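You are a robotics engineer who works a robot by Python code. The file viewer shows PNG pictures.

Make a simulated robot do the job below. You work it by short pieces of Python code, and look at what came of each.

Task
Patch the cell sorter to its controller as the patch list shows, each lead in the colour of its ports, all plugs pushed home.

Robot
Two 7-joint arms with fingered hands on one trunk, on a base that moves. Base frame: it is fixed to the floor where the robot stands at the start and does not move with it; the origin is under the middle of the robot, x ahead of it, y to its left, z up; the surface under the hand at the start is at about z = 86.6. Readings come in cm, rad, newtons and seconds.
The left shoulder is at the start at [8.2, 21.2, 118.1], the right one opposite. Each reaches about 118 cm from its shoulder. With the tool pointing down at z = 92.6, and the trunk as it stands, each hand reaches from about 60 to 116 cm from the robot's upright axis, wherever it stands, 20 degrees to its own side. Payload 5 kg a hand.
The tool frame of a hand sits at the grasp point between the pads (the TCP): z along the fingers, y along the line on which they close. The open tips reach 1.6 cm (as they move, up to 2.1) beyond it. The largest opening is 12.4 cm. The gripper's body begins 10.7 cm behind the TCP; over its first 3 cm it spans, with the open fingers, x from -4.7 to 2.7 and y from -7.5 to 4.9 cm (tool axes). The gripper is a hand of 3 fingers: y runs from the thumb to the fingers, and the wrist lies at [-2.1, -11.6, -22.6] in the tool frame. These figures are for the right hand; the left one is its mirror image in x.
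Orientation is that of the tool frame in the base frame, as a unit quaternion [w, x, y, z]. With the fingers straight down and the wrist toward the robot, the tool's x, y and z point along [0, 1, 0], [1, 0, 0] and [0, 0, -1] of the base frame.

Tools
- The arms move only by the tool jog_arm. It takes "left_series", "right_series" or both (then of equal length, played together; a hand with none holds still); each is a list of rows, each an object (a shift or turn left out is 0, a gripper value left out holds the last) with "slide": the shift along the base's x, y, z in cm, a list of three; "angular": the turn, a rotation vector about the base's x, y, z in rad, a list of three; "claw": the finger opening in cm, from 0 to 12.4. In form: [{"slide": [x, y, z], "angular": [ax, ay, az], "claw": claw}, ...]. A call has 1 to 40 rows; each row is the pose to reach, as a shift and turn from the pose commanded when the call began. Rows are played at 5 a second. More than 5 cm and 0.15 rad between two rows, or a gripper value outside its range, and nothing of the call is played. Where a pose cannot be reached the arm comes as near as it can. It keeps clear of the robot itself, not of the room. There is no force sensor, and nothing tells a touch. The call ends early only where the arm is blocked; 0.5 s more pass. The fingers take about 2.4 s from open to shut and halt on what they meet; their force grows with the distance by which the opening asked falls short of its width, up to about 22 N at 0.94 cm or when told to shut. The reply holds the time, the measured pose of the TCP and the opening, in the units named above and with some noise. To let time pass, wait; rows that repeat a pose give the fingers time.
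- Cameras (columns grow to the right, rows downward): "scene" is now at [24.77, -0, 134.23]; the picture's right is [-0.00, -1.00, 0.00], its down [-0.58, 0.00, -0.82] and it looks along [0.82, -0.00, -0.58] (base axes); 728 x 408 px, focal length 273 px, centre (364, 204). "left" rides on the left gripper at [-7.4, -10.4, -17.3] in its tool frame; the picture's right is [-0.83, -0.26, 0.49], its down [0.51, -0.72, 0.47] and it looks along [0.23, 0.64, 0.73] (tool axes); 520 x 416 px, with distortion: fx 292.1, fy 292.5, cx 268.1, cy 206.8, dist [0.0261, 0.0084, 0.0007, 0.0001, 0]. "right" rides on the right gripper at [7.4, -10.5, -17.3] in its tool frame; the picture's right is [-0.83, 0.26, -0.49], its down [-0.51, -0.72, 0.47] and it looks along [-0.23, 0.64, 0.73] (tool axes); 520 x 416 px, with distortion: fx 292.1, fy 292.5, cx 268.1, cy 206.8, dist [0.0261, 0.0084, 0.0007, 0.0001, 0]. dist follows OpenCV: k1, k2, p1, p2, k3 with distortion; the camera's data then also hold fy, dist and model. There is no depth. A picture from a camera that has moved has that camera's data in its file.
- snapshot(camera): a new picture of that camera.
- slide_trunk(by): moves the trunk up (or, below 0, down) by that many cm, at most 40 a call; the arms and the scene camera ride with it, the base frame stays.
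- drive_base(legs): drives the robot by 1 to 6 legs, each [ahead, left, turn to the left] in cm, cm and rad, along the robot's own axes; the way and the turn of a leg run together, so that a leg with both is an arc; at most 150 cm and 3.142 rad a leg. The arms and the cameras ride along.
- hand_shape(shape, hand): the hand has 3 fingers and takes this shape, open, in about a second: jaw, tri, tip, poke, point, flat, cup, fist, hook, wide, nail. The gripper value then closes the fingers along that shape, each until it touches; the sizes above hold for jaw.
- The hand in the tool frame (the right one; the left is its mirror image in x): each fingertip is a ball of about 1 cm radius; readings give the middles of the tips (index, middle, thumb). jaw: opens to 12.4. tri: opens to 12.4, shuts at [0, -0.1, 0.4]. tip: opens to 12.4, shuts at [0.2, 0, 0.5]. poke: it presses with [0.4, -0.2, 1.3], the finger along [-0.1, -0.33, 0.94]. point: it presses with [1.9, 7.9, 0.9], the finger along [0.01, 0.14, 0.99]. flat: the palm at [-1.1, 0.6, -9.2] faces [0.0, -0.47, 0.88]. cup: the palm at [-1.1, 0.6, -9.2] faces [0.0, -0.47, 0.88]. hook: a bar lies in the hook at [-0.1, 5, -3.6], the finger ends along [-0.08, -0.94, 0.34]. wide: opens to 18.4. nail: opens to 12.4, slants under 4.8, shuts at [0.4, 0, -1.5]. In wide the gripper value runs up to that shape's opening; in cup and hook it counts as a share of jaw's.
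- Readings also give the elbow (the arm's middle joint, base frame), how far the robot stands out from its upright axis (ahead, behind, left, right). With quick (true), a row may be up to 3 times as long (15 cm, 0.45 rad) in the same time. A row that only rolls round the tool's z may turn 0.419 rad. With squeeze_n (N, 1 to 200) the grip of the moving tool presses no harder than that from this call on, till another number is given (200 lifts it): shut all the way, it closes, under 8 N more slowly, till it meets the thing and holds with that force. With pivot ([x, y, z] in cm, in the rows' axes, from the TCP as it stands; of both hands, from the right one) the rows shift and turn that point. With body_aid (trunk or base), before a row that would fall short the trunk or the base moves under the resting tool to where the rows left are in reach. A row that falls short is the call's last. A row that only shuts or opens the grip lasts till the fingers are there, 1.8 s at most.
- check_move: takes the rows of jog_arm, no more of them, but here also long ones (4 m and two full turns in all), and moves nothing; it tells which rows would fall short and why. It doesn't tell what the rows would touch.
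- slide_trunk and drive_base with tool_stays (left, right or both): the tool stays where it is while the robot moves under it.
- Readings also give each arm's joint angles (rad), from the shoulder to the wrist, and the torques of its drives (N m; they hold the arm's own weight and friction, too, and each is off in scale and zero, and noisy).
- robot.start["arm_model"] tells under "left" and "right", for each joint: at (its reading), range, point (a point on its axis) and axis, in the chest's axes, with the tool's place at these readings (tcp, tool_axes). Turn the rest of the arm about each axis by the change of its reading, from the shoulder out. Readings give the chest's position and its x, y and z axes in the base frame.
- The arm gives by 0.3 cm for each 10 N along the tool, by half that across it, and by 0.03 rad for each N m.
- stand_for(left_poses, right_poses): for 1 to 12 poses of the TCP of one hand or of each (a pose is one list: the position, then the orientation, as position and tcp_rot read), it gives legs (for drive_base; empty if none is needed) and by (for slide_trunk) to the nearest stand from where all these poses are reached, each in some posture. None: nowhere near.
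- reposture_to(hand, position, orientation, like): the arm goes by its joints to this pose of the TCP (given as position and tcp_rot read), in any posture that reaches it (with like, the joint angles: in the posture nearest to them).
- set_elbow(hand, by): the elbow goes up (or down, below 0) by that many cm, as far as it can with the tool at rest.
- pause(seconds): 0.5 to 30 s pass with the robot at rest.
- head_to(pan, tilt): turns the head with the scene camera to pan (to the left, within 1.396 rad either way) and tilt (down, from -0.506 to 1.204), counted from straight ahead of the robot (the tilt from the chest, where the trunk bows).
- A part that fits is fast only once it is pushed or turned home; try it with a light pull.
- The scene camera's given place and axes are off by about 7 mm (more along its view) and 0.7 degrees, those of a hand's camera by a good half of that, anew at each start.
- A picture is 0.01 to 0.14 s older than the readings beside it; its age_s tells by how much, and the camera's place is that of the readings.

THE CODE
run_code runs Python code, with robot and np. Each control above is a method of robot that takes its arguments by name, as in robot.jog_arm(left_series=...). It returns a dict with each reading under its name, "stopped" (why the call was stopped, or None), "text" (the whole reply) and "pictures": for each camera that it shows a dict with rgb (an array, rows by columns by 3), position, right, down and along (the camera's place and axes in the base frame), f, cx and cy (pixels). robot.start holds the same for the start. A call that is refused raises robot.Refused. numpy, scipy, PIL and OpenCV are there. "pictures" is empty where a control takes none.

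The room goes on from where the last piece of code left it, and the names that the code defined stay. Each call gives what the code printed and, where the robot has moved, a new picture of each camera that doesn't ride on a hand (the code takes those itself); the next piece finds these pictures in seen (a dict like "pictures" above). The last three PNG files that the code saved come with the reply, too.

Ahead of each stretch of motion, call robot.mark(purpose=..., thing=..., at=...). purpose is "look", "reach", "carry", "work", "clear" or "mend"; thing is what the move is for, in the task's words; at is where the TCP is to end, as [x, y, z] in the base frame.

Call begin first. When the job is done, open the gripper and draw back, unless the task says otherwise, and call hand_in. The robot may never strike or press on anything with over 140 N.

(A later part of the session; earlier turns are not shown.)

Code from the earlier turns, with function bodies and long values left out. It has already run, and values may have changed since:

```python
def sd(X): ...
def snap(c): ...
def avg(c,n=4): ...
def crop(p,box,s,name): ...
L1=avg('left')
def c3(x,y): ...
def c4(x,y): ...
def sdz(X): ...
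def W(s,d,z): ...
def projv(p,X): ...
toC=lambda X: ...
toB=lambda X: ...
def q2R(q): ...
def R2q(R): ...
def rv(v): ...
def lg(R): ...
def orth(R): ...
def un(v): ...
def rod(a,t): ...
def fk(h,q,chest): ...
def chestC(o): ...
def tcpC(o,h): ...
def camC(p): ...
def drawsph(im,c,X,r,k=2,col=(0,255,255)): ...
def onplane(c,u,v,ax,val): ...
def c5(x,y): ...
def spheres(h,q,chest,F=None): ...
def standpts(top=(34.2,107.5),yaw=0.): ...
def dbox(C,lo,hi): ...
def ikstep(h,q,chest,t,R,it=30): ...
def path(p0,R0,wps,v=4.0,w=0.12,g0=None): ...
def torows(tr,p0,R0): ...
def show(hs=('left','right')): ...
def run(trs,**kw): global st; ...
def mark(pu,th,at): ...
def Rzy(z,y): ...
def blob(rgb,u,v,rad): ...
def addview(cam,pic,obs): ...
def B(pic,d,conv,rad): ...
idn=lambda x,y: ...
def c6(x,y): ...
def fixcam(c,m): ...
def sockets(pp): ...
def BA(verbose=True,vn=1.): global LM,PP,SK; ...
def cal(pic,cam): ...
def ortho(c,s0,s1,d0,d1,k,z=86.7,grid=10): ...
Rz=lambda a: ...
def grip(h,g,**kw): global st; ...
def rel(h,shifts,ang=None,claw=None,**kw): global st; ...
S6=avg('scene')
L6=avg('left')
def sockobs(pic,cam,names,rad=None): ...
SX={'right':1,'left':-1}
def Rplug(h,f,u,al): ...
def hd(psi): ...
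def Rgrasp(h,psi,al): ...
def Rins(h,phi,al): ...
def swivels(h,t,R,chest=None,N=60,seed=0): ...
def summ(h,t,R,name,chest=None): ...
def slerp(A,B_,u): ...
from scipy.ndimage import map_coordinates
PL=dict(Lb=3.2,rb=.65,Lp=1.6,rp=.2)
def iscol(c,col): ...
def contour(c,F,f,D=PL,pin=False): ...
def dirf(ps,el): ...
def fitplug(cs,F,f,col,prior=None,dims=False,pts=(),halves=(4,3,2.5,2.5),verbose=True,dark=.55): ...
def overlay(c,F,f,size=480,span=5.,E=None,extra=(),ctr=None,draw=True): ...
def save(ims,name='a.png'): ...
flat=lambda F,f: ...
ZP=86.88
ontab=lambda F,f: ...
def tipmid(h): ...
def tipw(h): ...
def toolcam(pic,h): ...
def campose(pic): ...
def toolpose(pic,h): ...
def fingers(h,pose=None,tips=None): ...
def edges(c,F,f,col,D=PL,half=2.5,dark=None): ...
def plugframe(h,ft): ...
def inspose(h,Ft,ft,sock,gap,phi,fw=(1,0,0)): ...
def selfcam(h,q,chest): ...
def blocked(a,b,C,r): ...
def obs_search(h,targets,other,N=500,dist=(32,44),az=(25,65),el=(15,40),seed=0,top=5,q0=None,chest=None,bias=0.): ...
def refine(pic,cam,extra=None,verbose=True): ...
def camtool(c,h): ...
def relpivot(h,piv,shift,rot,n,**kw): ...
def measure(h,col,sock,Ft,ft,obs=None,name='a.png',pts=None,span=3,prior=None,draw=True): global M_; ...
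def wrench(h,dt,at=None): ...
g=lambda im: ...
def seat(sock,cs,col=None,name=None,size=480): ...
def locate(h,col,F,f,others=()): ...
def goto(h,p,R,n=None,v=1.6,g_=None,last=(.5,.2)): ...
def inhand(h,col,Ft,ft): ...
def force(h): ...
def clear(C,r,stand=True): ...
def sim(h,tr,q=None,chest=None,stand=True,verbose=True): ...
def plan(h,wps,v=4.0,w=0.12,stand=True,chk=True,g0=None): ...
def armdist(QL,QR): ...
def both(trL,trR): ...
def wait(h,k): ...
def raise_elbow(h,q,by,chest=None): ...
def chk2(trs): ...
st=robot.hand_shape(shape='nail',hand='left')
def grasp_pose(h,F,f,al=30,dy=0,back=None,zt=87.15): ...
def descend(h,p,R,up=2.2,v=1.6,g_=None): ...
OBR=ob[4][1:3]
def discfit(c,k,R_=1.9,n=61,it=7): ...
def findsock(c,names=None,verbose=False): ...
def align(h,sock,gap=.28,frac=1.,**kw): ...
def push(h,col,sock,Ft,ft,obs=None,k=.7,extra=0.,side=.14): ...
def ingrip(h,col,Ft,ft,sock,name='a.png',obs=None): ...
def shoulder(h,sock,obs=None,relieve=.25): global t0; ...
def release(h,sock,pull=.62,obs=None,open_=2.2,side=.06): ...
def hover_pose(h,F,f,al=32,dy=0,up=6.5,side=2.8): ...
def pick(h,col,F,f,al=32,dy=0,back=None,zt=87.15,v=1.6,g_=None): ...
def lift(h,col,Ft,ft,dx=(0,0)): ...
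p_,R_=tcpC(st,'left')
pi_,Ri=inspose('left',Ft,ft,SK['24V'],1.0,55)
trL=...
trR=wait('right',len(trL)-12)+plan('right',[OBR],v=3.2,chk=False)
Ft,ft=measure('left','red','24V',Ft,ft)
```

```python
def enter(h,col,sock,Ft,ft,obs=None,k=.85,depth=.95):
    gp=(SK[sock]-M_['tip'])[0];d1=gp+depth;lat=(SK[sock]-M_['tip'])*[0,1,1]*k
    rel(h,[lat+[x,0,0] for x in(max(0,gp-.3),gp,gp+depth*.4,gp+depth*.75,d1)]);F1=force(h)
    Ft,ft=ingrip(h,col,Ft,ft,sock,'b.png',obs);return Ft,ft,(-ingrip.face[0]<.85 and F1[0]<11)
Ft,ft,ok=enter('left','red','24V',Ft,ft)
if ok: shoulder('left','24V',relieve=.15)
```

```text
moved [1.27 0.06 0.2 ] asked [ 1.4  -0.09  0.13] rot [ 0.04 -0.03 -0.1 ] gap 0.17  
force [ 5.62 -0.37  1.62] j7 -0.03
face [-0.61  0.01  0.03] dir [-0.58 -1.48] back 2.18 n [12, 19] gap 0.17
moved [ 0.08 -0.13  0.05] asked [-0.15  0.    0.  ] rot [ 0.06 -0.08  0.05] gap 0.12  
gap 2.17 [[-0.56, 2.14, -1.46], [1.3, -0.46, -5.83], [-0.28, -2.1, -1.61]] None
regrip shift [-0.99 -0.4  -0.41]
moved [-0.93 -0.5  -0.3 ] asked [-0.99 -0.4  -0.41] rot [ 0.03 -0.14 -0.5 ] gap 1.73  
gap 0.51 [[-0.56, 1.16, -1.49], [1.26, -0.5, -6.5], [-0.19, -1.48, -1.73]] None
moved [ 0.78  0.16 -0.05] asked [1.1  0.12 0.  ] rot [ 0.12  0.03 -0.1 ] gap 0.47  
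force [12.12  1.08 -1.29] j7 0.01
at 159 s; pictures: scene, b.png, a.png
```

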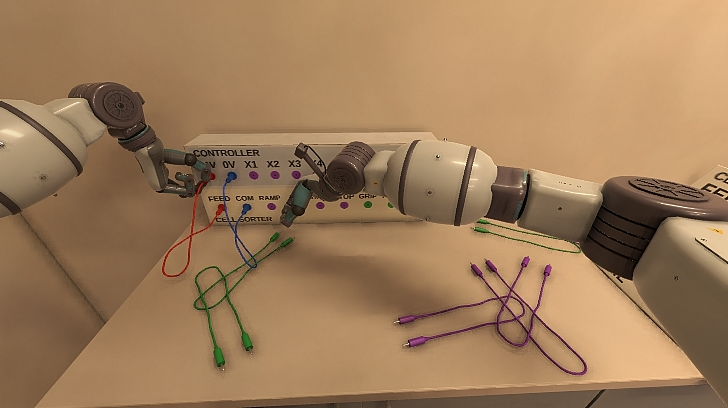

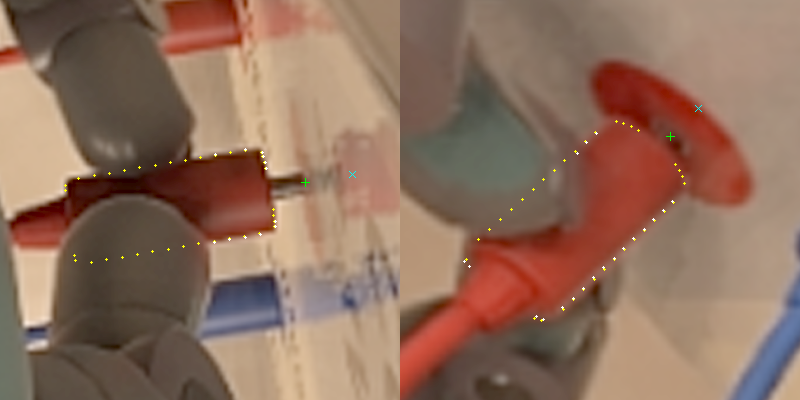

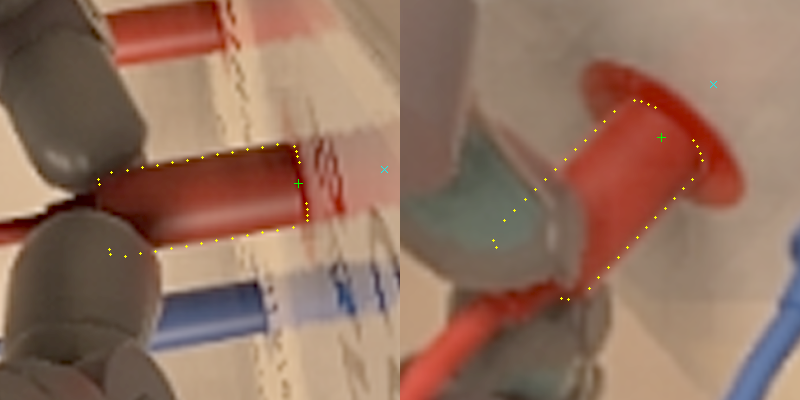

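```python
ims=release('left','24V',pull=.7,side=.1)
Fg,fg=fitplug([cal(S6,'scene'),cal(avg('scene'),'scene')],np.array([42.5,78,ZP]),hd(68),'green',prior=ontab,halves=(4,3,2.5));save(ims+[overlay(cal(snap('scene'),'scene'),Fg,fg,span=8,size=400)])
hov,Rr=hover_pose('right',Fg,fg);pg,_=grasp_pose('right',Fg,fg,32)
p_,R_=tcpC(st,'right')
trR=plan('right',[([33,105,101],slerp(R_,Rr,.5)),(hov+[-1,3,2],Rr),(hov,Rr,2.4)],chk=False)
FtR,ftR=np.array([2.2,-.45,-.05]),un([.89,-.09,.44]);pi_,Ri=inspose('right',FtR,ftR,SK['FAIL'],0,55)
Q=sim('right',trR+path(hov,Rr,[(pg,Rr)])+path(pg,Rr,[(pg+[-5,5,8],slerp(Rr,Ri,.3)),(pi_-[5,0,0],Ri),(pi_,Ri),(pi_+[1.6,0,0],Ri)]))[0]
ob=obs_search('left',[SK['FAIL']-[1,0,0]],[spheres('right',Q[-2],chestC(st))],N=4000,az=(45,68),el=(12,32),dist=(30,42),bias=.4)
```

```text
moved [-0.18 -0.2  -0.04] asked [-0.7 -0.1  0. ] rot [0. 0. 0.] gap 0.49  
force [-1.52 -1.03 -1.1 ] j7 -0.01
gap 2.27 [[-0.56, 2.1, -1.42], [1.26, -0.42, -5.72], [-0.22, -2.18, -1.56]] None
24V gap 0.00 rear edge pts 4
F [42.49 77.74 86.88] psi 64.8 el 0.0 sd [0.06 0.03 0.02] [2.01 0.57] n [31, 32] off [0.06 0.06] rms 0.29 
right rows 15 err 0.000 lim 0.57 q [ 2.02  1.15 -1.61  1.73 -2.06  0.71 -1.74] elbow [-16.  50. 116.] {'panel': (4.7, 0, 'iPIP')}
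right rows 31 err 0.000 lim 0.57 q [ 1.98  0.74 -1.46  1.47 -1.69  1.2  -0.48] elbow [ -1.  62. 113.] {'table': (0.6, 16, 'tIP'), 'panel': (0.8, 30, 'tIP')}
3.52 [ 32.05 112.3   93.64] [ 1.6   0.8  -1.11  1.93  1.2  -1.01  2.49] {'az': 63, 'el': 28, 'D': 39, 'cl': np.float64(3.1), 'm': np.float64(0.51), 'sc': np.float64(11.4), 'ad': np.float64(15.6), 'vis': np.float64(2.3), 'ang': np.float64(0.65), 'uv': [[435.0, 260.0]]}
3.67 [ 30.27 105.65  97.89] [ 1.55  0.71 -1.03  1.87  1.48 -0.94  2.53] {'az': 65, 'el': 29, 'D': 36, 'cl': np.float64(6.0), 'm': np.float64(0.48), 'sc': np.float64(11.3), 'ad': np.float64(11.5), 'vis': np.float64(2.3), 'ang': np.float64(0.73), 'uv': [[403.0, 182.0]]}
3.70 [ 30.9  102.8   95.46] [ 1.55  0.67 -1.09  1.87  1.27 -0.87  2.48] {'az': 59, 'el': 30, 'D': 33, 'cl': np.float64(3.8), 'm': np.float64(0.52), 'sc': np.float64(11.4), 'ad': np.float64(9.3), 'vis': np.float64(2.0), 'ang': np.float64(0.78), 'uv': [[390.0, 171.0]]}
3.70 [ 34.82 107.07  98.15] [ 1.54  0.72 -1.05  1.86  1.22 -0.8   2.53] {'az': 65, 'el': 30, 'D': 37, 'cl': np.float64(6.0), 'm': np.float64(0.47), 'sc': np.float64(11.2), 'ad': np.float64(9.6), 'vis': np.float64(2.3), 'ang': np.float64(0.78), 'uv': [[340.0, 220.0]]}
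3.71 [ 35.86 102.02  97.67] [ 1.55  0.62 -1.06  1.8   1.21 -0.81  2.72] {'az': 65, 'el': 30, 'D': 33, 'cl': np.float64(4.5), 'm': np.float64(0.28), 'sc': np.float64(10.7), 'ad': np.float64(5.1), 'vis': np.float64(2.3), 'ang': np.float64(0.73), 'uv': [[338.0, 205.0]]}
at 161 s; pictures: scene, a.png
```

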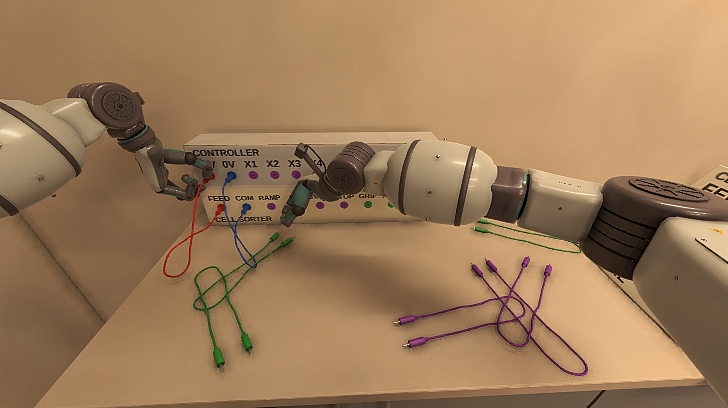

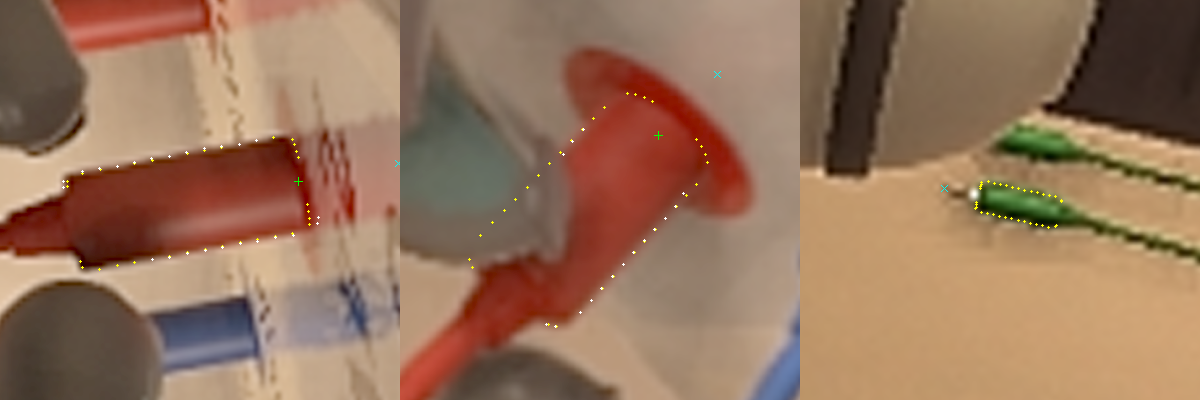

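```python
OBL=(ob[0][1]+[1,0,1.5],ob[0][2])
p_,R_=tcpC(st,'left')
trL=plan('left',[(p_-4.5*R_[:,2],R_),([28,151,108],slerp(R_,OBL[1],.25)),([24,130,104],slerp(R_,OBL[1],.7)),OBL],chk=False)
both(trL,trR);chk2({'left':trL,'right':trR})
mark('reach','green lead, first plug',pg)
run({'left':trL,'right':trR})
F,f,i0=locate('right','green',Fg,fg)
if len(fitplug.E[0])>15:
    Ft,ft,i1=pick('right','green',F,f);save([i0,i1])
else: save([i0])
```

```text
left rows 18 err 0.000 lim 0.35 q [ 1.64  0.79 -1.13  1.9   1.23 -1.02  2.48] elbow [ -2. 166. 103.] {'table': (4.6, 17, 'mPIP'), 'panel': (2.6, 0, 'tIP'), 'plugs': (2.2, 0, 'mDIP')}
arms (22.8, 0, 'tIP', 'iDIP')
check: every row is in reach
left 
left miss [-0.02 -0.05  0.1 ] rot [ 0.18 -0.14  0.  ]
right miss [-0.17 -0.1  -0.07] rot [-0.25  0.06  0.04]
left p [ 33.03 112.25  95.24] z [ 0.15 -0.95 -0.29] x [-0.89  0.   -0.46] gap 2.26 q [ 1.64  0.79 -1.13  1.91  1.23 -1.02  2.49] elb [ -2.15 165.85 103.04]
right p [39.15 77.12 92.11] z [ 0.22  0.48 -0.85] x [0.36 0.77 0.53] gap 2.37 q [ 2.01  1.15 -1.6   1.73 -2.06  0.71 -1.75] elb [-16.46  50.04 115.45]
F [42.64 77.83 86.88] psi 64.2 el -0.0 sd [0.02 0.01 0.02] [0.7  0.56] n [24] off [-0.03] rms 0.36 
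right rows 3 err 0.000 lim 0.76 q [ 1.93  1.09 -1.63  1.61 -2.11  0.6  -1.74] elbow [-14.  51. 113.] {'table': (0.6, 2, 'tIP')}
moved [ 2.74 -0.93 -6.38] asked [ 2.85 -1.1  -6.54] rot [ 0.17 -0.21 -0.5 ] gap 2.38  
tips off [-0.2  -0.05 -0.01] [[0.47, 2.13, -1.41], [-1.37, -0.47, -5.71], [0.26, -2.26, -1.67]]
gap 0.72 [[0.57, 1.11, -1.55], [-1.25, -0.38, -5.94], [0.28, -1.71, -1.65]] None
F [42.13 77.84 86.88] psi 65.0 el 0.0 sd [0.02 0.01 0.02] [0.64 0.56] n [23] off [-0.35] rms 0.60 
in tool [ 2.17 -0.45 -0.15] [ 0.85 -0.02  0.53] back 2.24
at 168 s; pictures: scene, a.png
```

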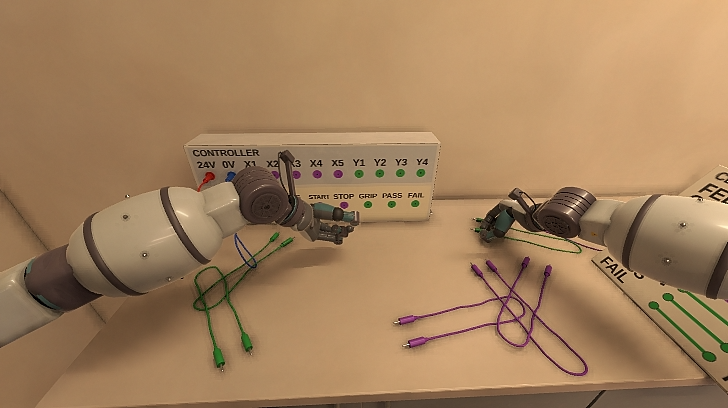

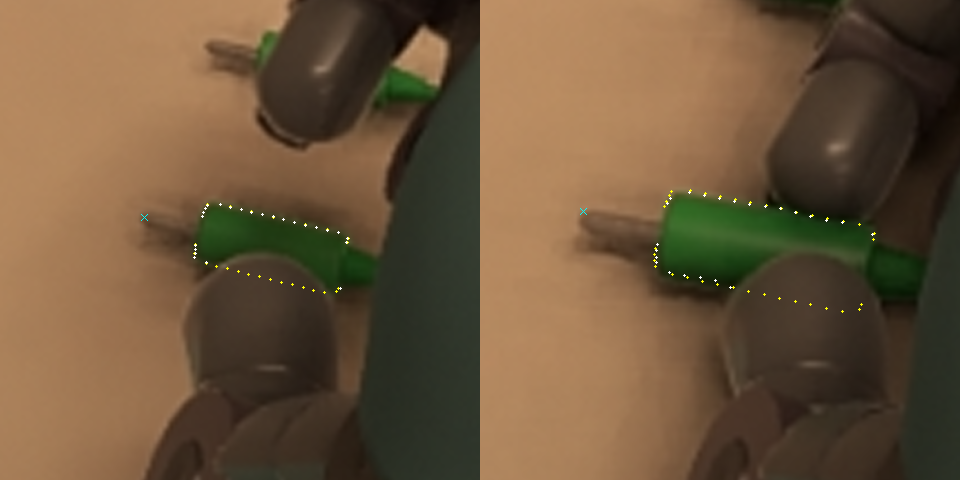

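```python
mark('carry','green lead, first plug to FAIL',SK['FAIL'])
Ft,ft,i2=lift('right','green',Ft,ft,dx=(-1,.5))
p_,R_=tcpC(st,'right');pi_,Ri=inspose('right',Ft,ft,SK['FAIL'],1.0,55)
trR=plan('right',[([36.5,87,93.5],slerp(R_,Ri,.55)),(pi_-[3,0,-.1],Ri),(pi_,Ri)],v=2.6,w=.11)
run({'right':trR},squeeze_n=8)
Ft,ft,i2=inhand('right','green',Ft,ft)
Ft,ft=measure('right','green','FAIL',Ft,ft)
```

```text
moved [-0.9   0.45  3.92] asked [-1.   0.5  4. ] rot [-0.05 -0.1  -0.03] gap 0.5  
in hand [ 2.07 -0.5   0.02] [ 0.84 -0.05  0.55] back 2.26 n 26 gap 0.5
right rows 15 err 0.000 lim 0.65 q [ 1.92  0.81 -1.43  1.64 -1.87  1.14 -0.3 ] elbow [ -4.  60. 112.] {'table': (2.3, 14, 'mPIP'), 'panel': (3.7, 14, 'tIP')}
  check: every row is in reach
right miss [ 0.16 -0.16  0.13] rot [ 0.01 -0.26  0.06]
right p [43.94 95.37 91.7 ] z [ 0.55  0.67 -0.5 ] x [ 0.83 -0.47  0.28] gap 0.42 q [ 1.93  0.81 -1.43  1.64 -1.87  1.14 -0.3 ] elb [ -3.78  59.38 111.96]
in hand [ 2.03 -0.52  0.12] [ 0.82 -0.06  0.57] back 2.30 n 26 gap 0.42
F [45.59 94.83 92.51] psi -0.2 el 4.6 sd [0.01 0.01 0.02] [0.51 0.71] n [22, 24] off [ 0.05 -0.01] rms 0.49 
socks [3, 5] TIP [-0.95 -0.03  0.07] in tool [ 1.99 -0.5   0.2 ] [ 0.85 -0.11  0.51] off tips [-0.01 -0.01  0.81] gap 0.42
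at 174 s; pictures: scene, a.png
```

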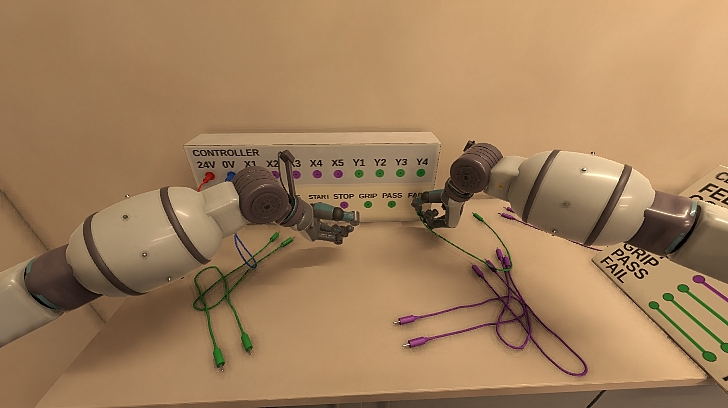

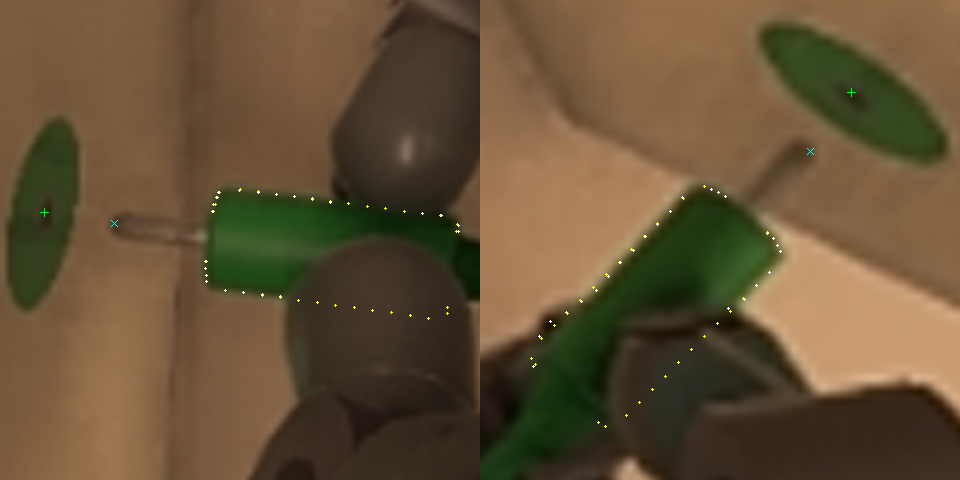

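```python
def pinobs(c,F,f):
    out=[];ax=un(projv(c,F+f)-projv(c,F));nr=np.array([-ax[1],ax[0]]);k=c['f']/((F-c['position'])@c['along']);t=np.linspace(-.5,.5,31)
    v=un(c['position']-F);hid=PL['rb']*abs(v@f)/np.sqrt(1-(v@f)**2) if v@f<0 else 0
    for u in np.arange(hid+.25,1.16,.13):
        uv=projv(c,F+f*u);S=uv+t[:,None]*k*nr
        pr=np.stack([map_coordinates(c['rgb'][...,j].astype(float),[S[:,1],S[:,0]],order=1,mode='nearest') for j in range(3)],-1)
        a,b=pr[:4].mean(0),pr[-4:].mean(0)
        if np.linalg.norm(a-b)>14:continue
        dv=np.linalg.norm(pr-(a+(b-a)*(t[:,None]+.45)/.9),axis=1);m=dv.max()
        if m<22:continue
        j=np.where(dv>min(.5*m,20))[0];w=t[j[-1]]-t[j[0]]
        if .22<w<.5:out.append((u,uv+(t[j[0]]+t[j[-1]])/2*k*nr,nr))
    return out
def measure(h,col,sock,Ft,ft,obs=None,name='a.png',span=3,draw=True,size=440):
    global M_
    obs=[{'right':'left','left':'right'}[h]] if obs is None else obs
    cs=[refine(avg(k,4),k,verbose=False) for k in[h]+obs];pose=camtool(cs[0],h)
    for c in cs:c['occ']=fingers(h,pose)
    F0,f0=pose[0]+pose[1]@Ft,pose[1]@ft
    Fw,fw=fitplug(cs,F0,f0,col,prior=lambda F,f:np.r_[(F-F0)/.3,(f-f0)/.08],halves=(3.5,3,2.5,2.5),verbose=False);t1=Fw+fw*PL['Lp']
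    po=[pinobs(c,Fw,fw) for c in cs]
    Fw,fw=fitplug(cs,Fw,fw,col,prior=lambda F,f:np.r_[(F-F0)/.3,(f-f0)/.08,[(projv(c,F+f*u)-q)@nr/.25 for c,p_ in zip(cs,po) for u,q,nr in p_]],halves=(2.5,2.5),verbose=False)
    tip=Fw+fw*PL['Lp'];Ft2,ft2=(Fw-pose[0])@pose[1],fw@pose[1]
    print('socks',[len(c.get('ob',[])) for c in cs],'n',[len(e_) for e_ in fitplug.E],'pin',[len(p_) for p_ in po],'TIP',tip-SK[sock],'(body only',t1-SK[sock],') dir',fw[1:]*57.3,'in tool',Ft2,ft2,'gap',st[h+'_finger_gap'])
    save([g(overlay(c,Fw,fw,span=span,extra=[SK[sock]],ctr=Fw-fw*.3,E=E+p_,size=size,draw=draw)) for c,E,p_ in zip(cs,fitplug.E,po)],name)
    M_=dict(cs=cs,pose=pose,Fw=Fw,fw=fw,tip=tip,Ft=Ft2,ft=ft2);return Ft2,ft2
Ft,ft=measure('right','green','FAIL',Ft,ft,name='b.png')
mark('work','green plug into FAIL',tcpC(st,'right')[0]+[2.2,0,0])
align('right','FAIL',gap=.35,frac=.7,squeeze_n=20)
Ft,ft=measure('right','green','FAIL',Ft,ft);t0=np.array(st['right_joint torques'])
```

```text
socks [3, 5] n [24, 24] pin [1, 5] TIP [-0.95 -0.   -0.01] (body only [-0.95 -0.04  0.07] ) dir [0.4  2.98] in tool [ 1.98 -0.49  0.22] [ 0.84 -0.1   0.53] gap 0.42
moved [0.45 0.03 0.3 ] asked [0.57 0.02 0.11] rot [ 0.08  1.85 -0.52] gap 0.38  
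socks [3, 5] n [25, 23] pin [4, 5] TIP [-0.36  0.02  0.08] (body only [-0.36 -0.02  0.14] ) dir [-0.65  1.09] in tool [ 2.01 -0.47  0.18] [ 0.85 -0.08  0.52] gap 0.38
at 175 s; pictures: scene, b.png, a.png
```

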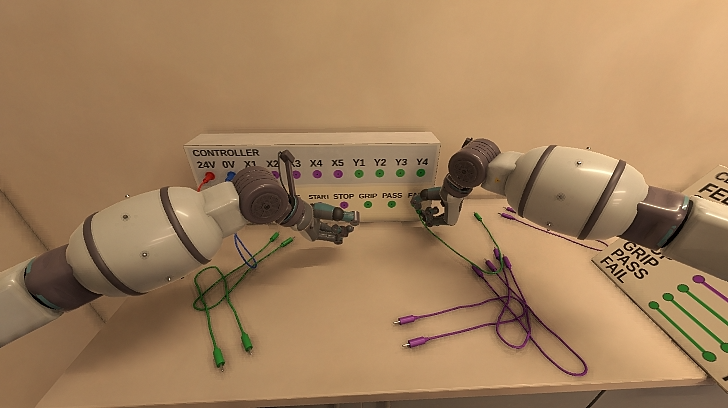

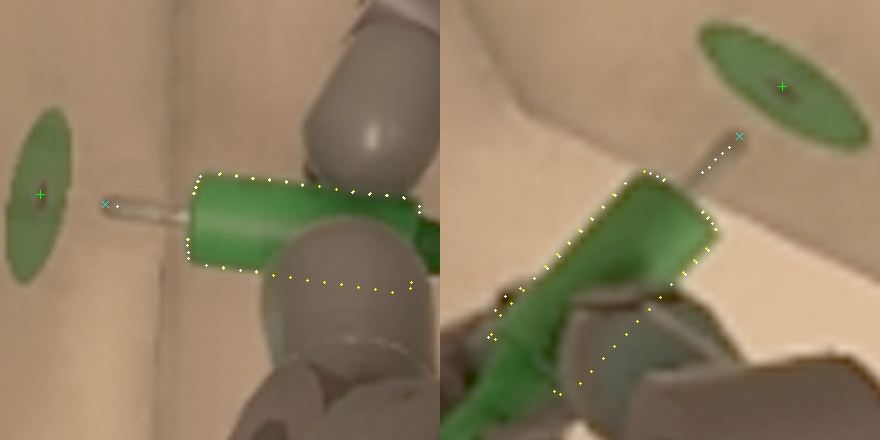

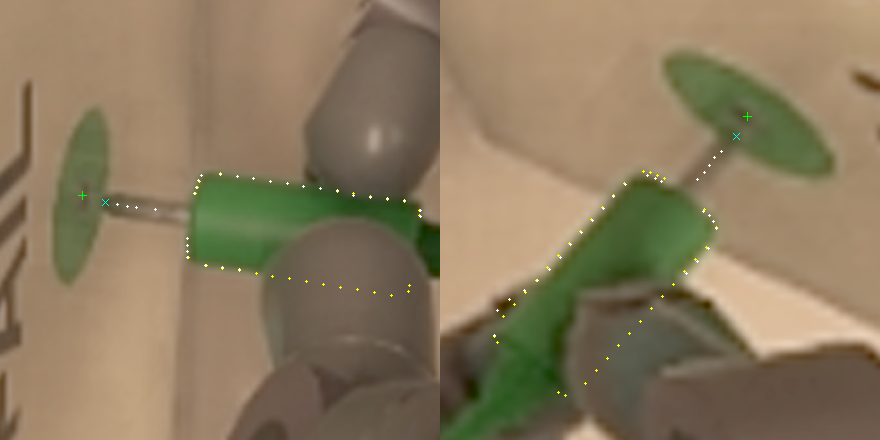

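```python
def seatview(h,sock,obs=None,name='a.png'):
    obs=[{'right':'left','left':'right'}[h]] if obs is None else obs
    cs=[refine(avg(k,3),k,verbose=False) for k in[h]+obs]
    save([g(overlay(c,SK[sock],np.array([1.,0,0]),span=3,extra=[SK[sock]],ctr=SK[sock]-[1.5,0,0],size=400)) for c in cs],name)
def home(h,sock,obs=None,more=.8):
    d2=-ingrip.face[0]+more;rel(h,[[d2*u,-SX[h]*.13*u*u,0] for u in(.33,.67,1)]);force(h);seatview(h,sock,obs)
Ft,ft,ok=enter('right','green','FAIL',Ft,ft)
if ok: home('right','FAIL')
```

```text
moved [ 1.21 -0.01 -0.21] asked [ 1.31 -0.02 -0.07] rot [ 0.07 -0.18  0.23] gap 0.33  
force [5.42 0.61 0.05] j7 0.02
face [-0.6  -0.01  0.01] dir [-1.09  3.06] back 2.21 n [21, 15] gap 0.33
moved [ 1.08 -0.07 -0.02] asked [ 1.4  -0.13  0.  ] rot [-0.13  0.12 -0.09] gap 0.22  
force [ 9.89 -0.93  0.83] j7 -0.06
at 177 s; pictures: scene, b.png, a.png
```

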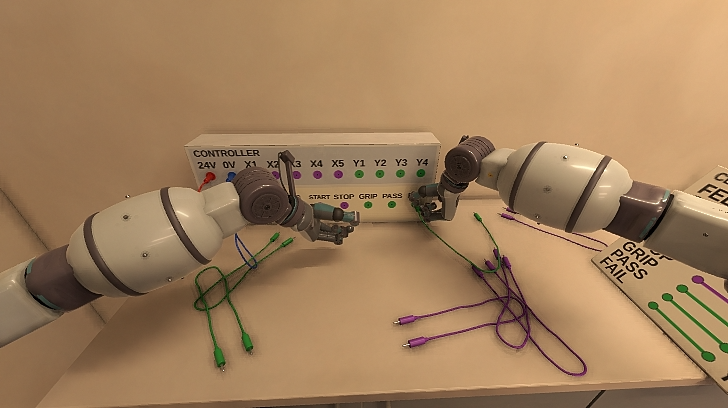

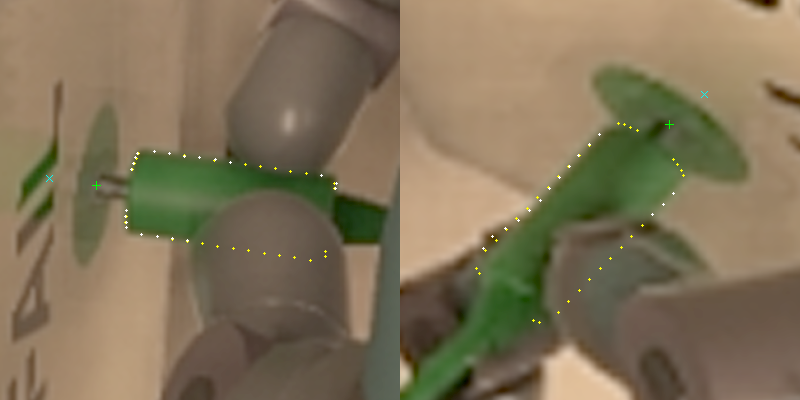

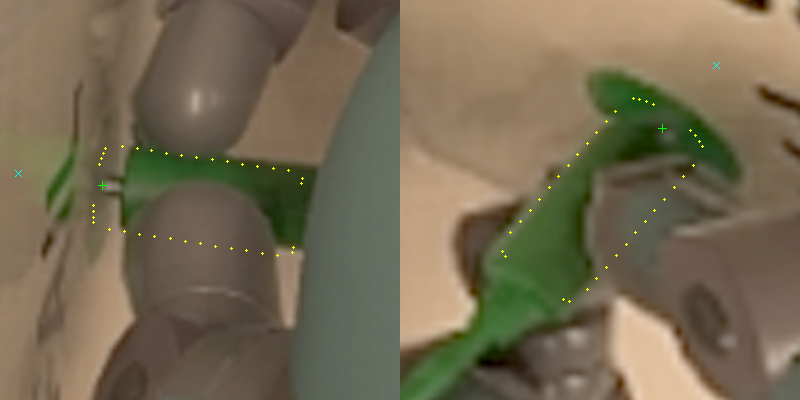

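```python
shoulder('right','FAIL',relieve=.3)
```

```text
moved [-0.01 -0.   -0.01] asked [-0.3  0.   0. ] rot [-0.16 -0.1  -0.2 ] gap 0.17  
gap 2.21 [[0.51, 2.1, -1.44], [-1.25, -0.39, -5.76], [0.27, -2.11, -1.69]] None
right no sockets
regrip shift [-2.18  0.34 -0.05]
moved [-2.11  0.55 -0.09] asked [-2.18  0.34 -0.05] rot [-0.01 -0.07 -0.22] gap 1.78  
gap 0.38 [[0.59, 1.1, -1.44], [-1.25, -0.41, -6.39], [0.3, -1.49, -1.59]] None
moved [ 0.47 -0.09  0.03] asked [ 1.1  -0.12  0.  ] rot [-0.02  0.16  0.25] gap 0.37  
force [17.05  1.94  3.2 ] j7 0.05
at 183 s; pictures: scene, a.png
```

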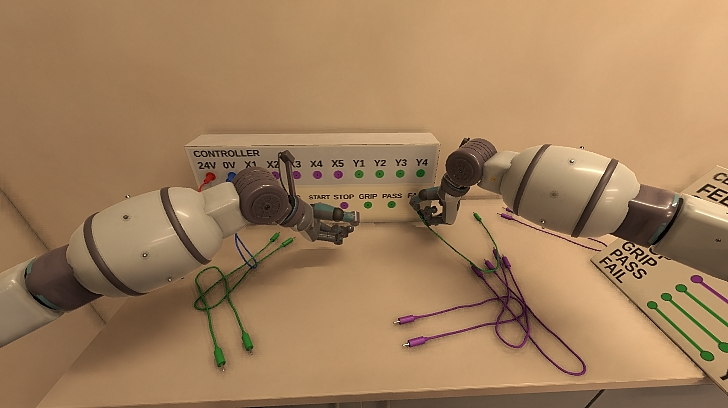

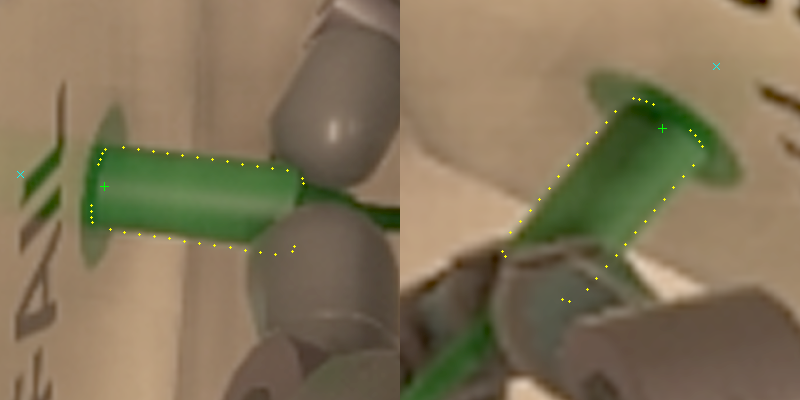

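```python
ims=release('right','FAIL',pull=.8,side=.08);save(ims)
FtL,ftL=np.array([-2.1,-.45,0]),un([-.89,-.09,.45]);ot=[];qq=np.array(st['left_joint angles']);tg=('PASS','GRIP','Y4','Y2')
for k in tg:
    pi_,Ri=inspose('left',FtL,ftL,SK[k],0,55);p_,R_=tcpC(st,'left');Q=sim('left',path(p_,R_,[(pi_-[5,0,0],Ri),(pi_,Ri),(pi_+[.8,0,0],Ri)]))[0];ot.append(spheres('left',Q[-2],chestC(st)))
ob=obs_search('right',[SK[k]-[1,0,0] for k in tg],ot,N=8000,az=(40,66),el=(14,34),dist=(32,44),bias=.3)
```

```text
moved [-0.12  0.17 -0.08] asked [-0.8   0.08  0.  ] rot [ 0.08 -0.16 -0.31] gap 0.36  
force [-1.4   0.05 -0.5 ] j7 -0.03
gap 2.19 [[0.52, 2.11, -1.55], [-1.29, -0.49, -5.71], [0.23, -2.18, -1.57]] None
FAIL gap -0.00 rear edge pts 4
left rows 8 err 0.000 lim 0.02 q [ 1.69  0.26 -1.01  1.4   0.93 -1.54  2.94] elbow [  8. 143. 101.] {'table': (2.7, 4, 'mPIP'), 'panel': (1.2, 7, 'cam'), 'plugs': (5.5, 7, 'tIP')}
left rows 8 err 0.000 lim 0.02 q [ 1.72  0.41 -1.08  1.48  1.04 -1.48  2.93] elbow [  7. 150. 103.] {'table': (2.7, 4, 'mPIP'), 'panel': (1.2, 7, 'cam')}
left rows 10 err 0.000 lim 0.02 q [ 1.78  0.07 -0.9   1.29  0.87 -1.68  2.94] elbow [ 10. 134. 105.] {'table': (5.5, 0, 'mPIP'), 'panel': (1.6, 9, 'tIP')}
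left rows 8 err 0.000 lim 0.02 q [ 1.79  0.31 -0.95  1.45  1.03 -1.66  2.92] elbow [  9. 145. 105.] {'table': (5.8, 0, 'mPIP'), 'panel': (1.6, 7, 'tIP')}
2.22 [35.2  91.23 96.89] [ 1.72  1.09 -1.23  1.72 -1.29  0.82 -1.24] {'az': 65, 'el': 26, 'D': 33, 'cl': np.float64(5.6), 'm': np.float64(0.79), 'sc': np.float64(12.0), 'ad': np.float64(4.8), 'vis': np.float64(2.4), 'ang': np.float64(0.68), 'uv': [[175.0, 228.0], [162.0, 262.0], [91.0, 217.0], [81.0, 297.0]]}
2.27 [32.04 92.31 99.52] [ 1.8   1.08 -1.24  1.76 -1.27  1.04 -0.99] {'az': 63, 'el': 31, 'D': 33, 'cl': np.float64(6.1), 'm': np.float64(0.75), 'sc': np.float64(12.1), 'ad': np.float64(5.3), 'vis': np.float64(2.0), 'ang': np.float64(0.56), 'uv': [[143.0, 206.0], [134.0, 246.0], [60.0, 199.0], [60.0, 290.0]]}
2.28 [34.98 90.69 95.53] [ 1.69  1.1  -1.24  1.72 -1.27  0.77 -1.35] {'az': 64, 'el': 23, 'D': 33, 'cl': np.float64(4.3), 'm': np.float64(0.8), 'sc': np.float64(11.9), 'ad': np.float64(6.0), 'vis': np.float64(2.5), 'ang': np.float64(0.73), 'uv': [[168.0, 229.0], [154.0, 263.0], [76.0, 214.0], [66.0, 293.0]]}
2.34 [33.77 91.2  98.77] [ 1.73  1.1  -1.21  1.73 -1.23  0.9  -1.17] {'az': 65, 'el': 27, 'D': 34, 'cl': np.float64(6.0), 'm': np.float64(0.78), 'sc': np.float64(12.1), 'ad': np.float64(5.0), 'vis': np.float64(2.4), 'ang': np.float64(0.65), 'uv': [[171.0, 213.0], [161.0, 248.0], [92.0, 209.0], [89.0, 286.0]]}
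2.40 [33.36 92.81 96.55] [ 1.8   1.13 -1.35  1.89 -1.65  0.71 -1.05] {'az': 51, 'el': 29, 'D': 33, 'cl': np.float64(6.2), 'm': np.float64(0.63), 'sc': np.float64(11.7), 'ad': np.float64(5.0), 'vis': np.float64(1.5), 'ang': np.float64(0.71), 'uv': [[173.0, 218.0], [151.0, 259.0], [97.0, 164.0], [63.0, 264.0]]}
at 185 s; pictures: scene, a.png
```

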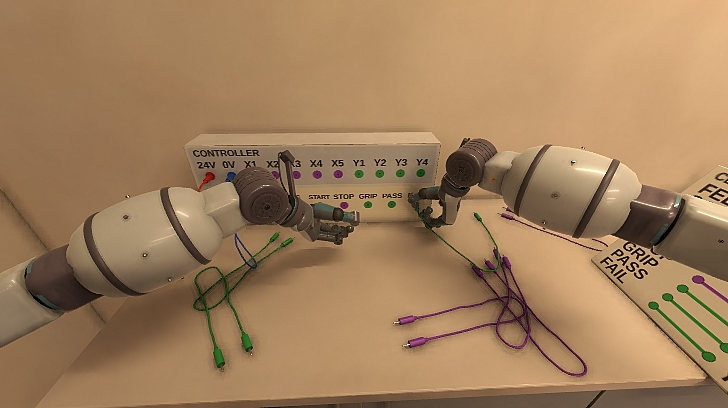

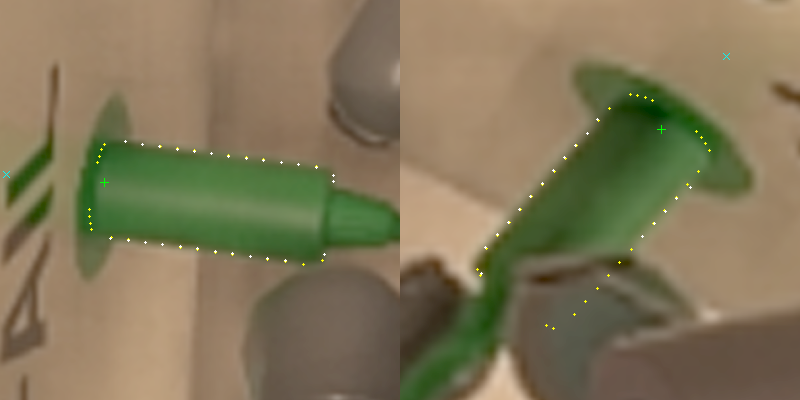

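```python
OBR=(ob[3][1]+[0,-5,0],ob[3][2])
p_,R_=tcpC(st,'right');trR=plan('right',[(p_-4.5*R_[:,2],R_),OBR],v=2.5,chk=False)
p_,R_=tcpC(st,'left');Rl=Rgrasp('left',-80,12)
trL=plan('left',[([25,124,101],slerp(R_,Rl,.55)),([22,137,99],Rl)],v=3,chk=False)
both(trL,trR);chk2({'left':trL,'right':trR})
mark('reach','green lead in the left pile',[22,137,99])
run({'left':trL,'right':trR})
Lp=avg('left',6);Sp=avg('scene',6);crop(Lp,(200,60,520,416),4,'a.png')
```

```text
right rows 8 err 0.000 lim 0.81 q [ 1.73  1.14 -1.2   1.68 -1.14  0.94 -1.28] elbow [-17.  50. 111.] {'table': (3.3, 0, 'mPIP'), 'panel': (2.9, 0, 'tIP'), 'plugs': (1.7, 0, 'mDIP')}
left rows 13 err 0.000 lim 0.25 q [ 1.9   1.22 -1.27  2.27  1.01 -1.32  1.36] elbow [-15. 178. 115.] {'table': (5.6, 0, 'mPIP')}
arms (20.4, 0, 'tIP', 'tIP')
check: every row is in reach
left 
left miss [ 0.12 -0.1   0.23] rot [-0.14  0.29 -0.03]
right miss [-0.07 -0.06 -0.12] rot [-0.01  0.03 -0.31]
left p [ 22.12 136.9   99.23] z [ 0.03 -0.21 -0.98] x [-0.17  0.96 -0.21] gap 2.26 q [ 1.9   1.22 -1.25  2.26  1.03 -1.32  1.34] elb [-14.89 178.33 114.55]
right p [33.69 86.14 98.65] z [ 0.2   0.97 -0.12] x [ 0.93 -0.15  0.34] gap 2.23 q [ 1.73  1.15 -1.2   1.68 -1.15  0.94 -1.27] elb [-17.47  49.95 110.77]
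at 188 s; pictures: scene, a.png
```

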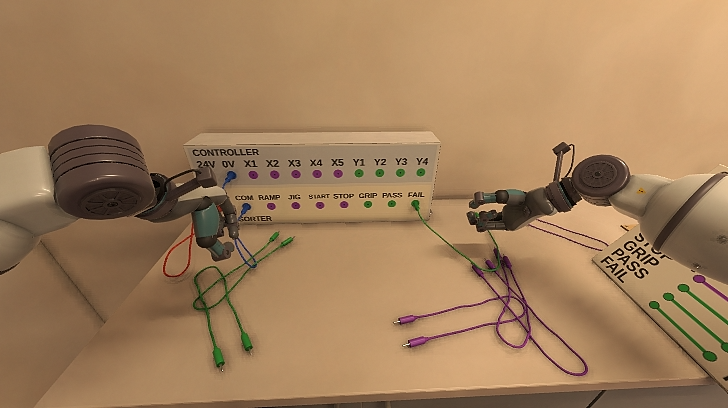

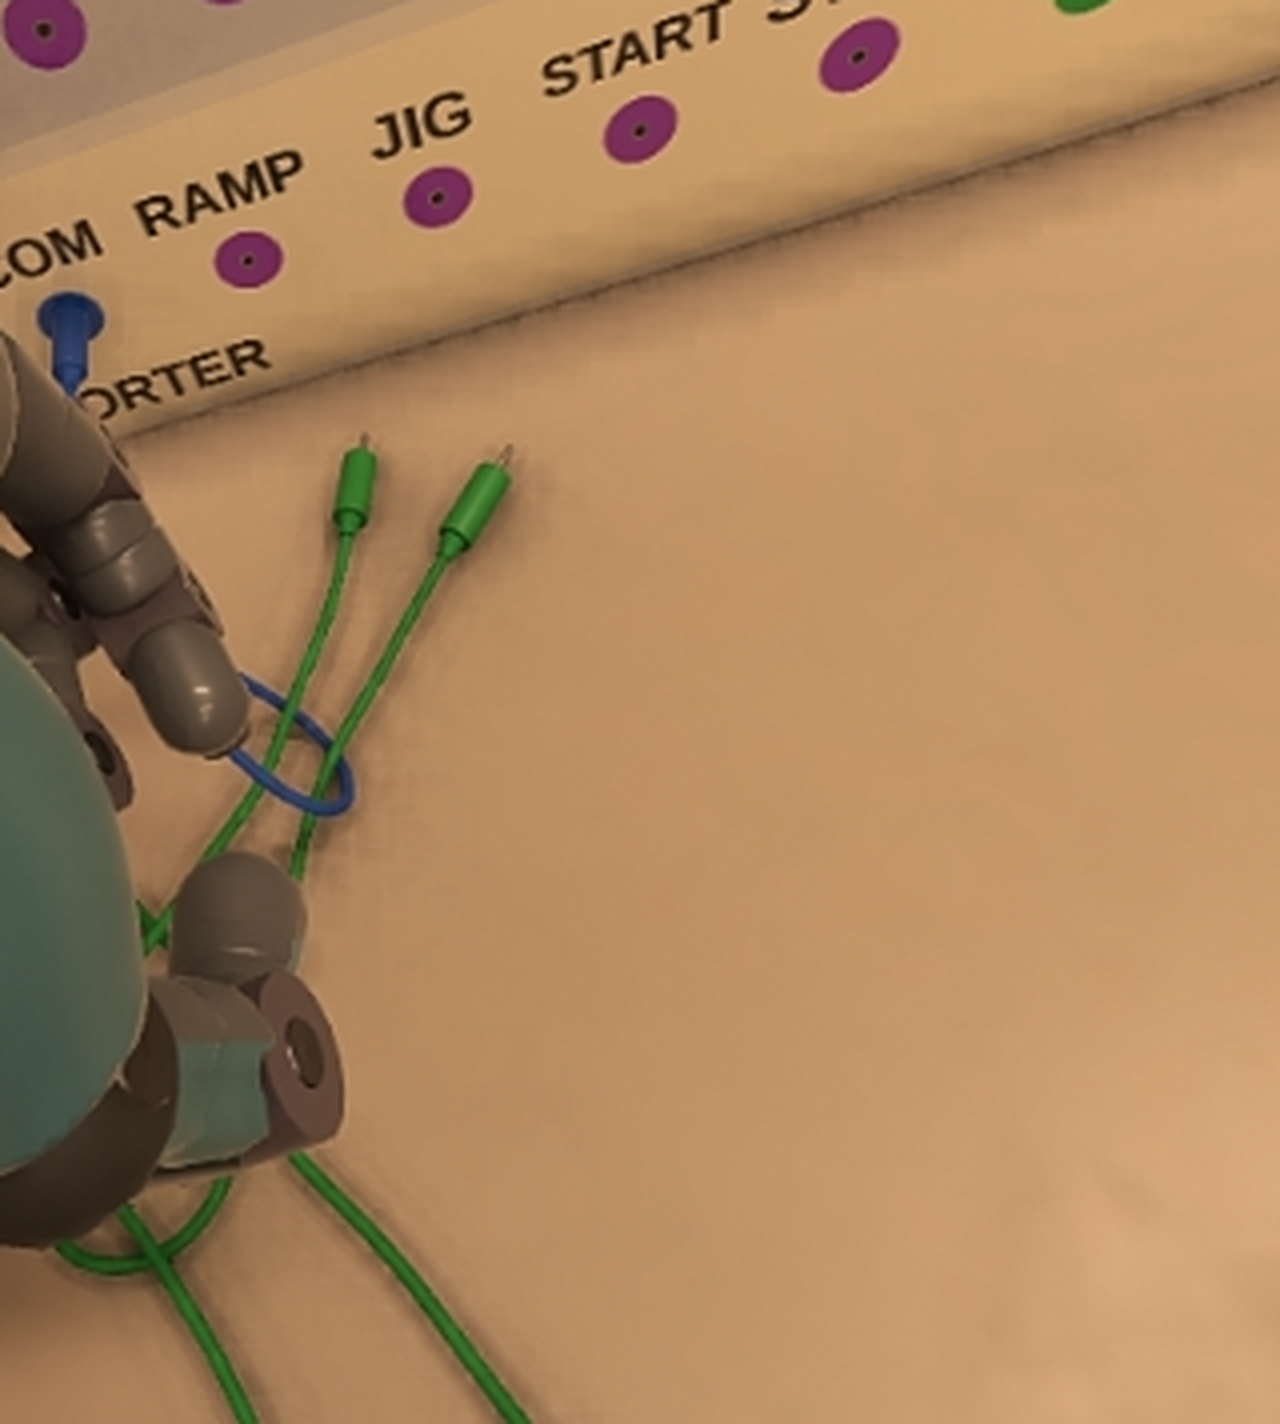

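```python
crop(L1,(222,195,312,285),11,'a.png')
o1=ortho(cal(Sp,'scene'),125,160,5,45,22,z=86.7,grid=5);save(g(o1),'b.png')
crop(L6,(245,275,345,385),9,'c.png')
```

```text
at 188 s; pictures: a.png, b.png, c.png
```

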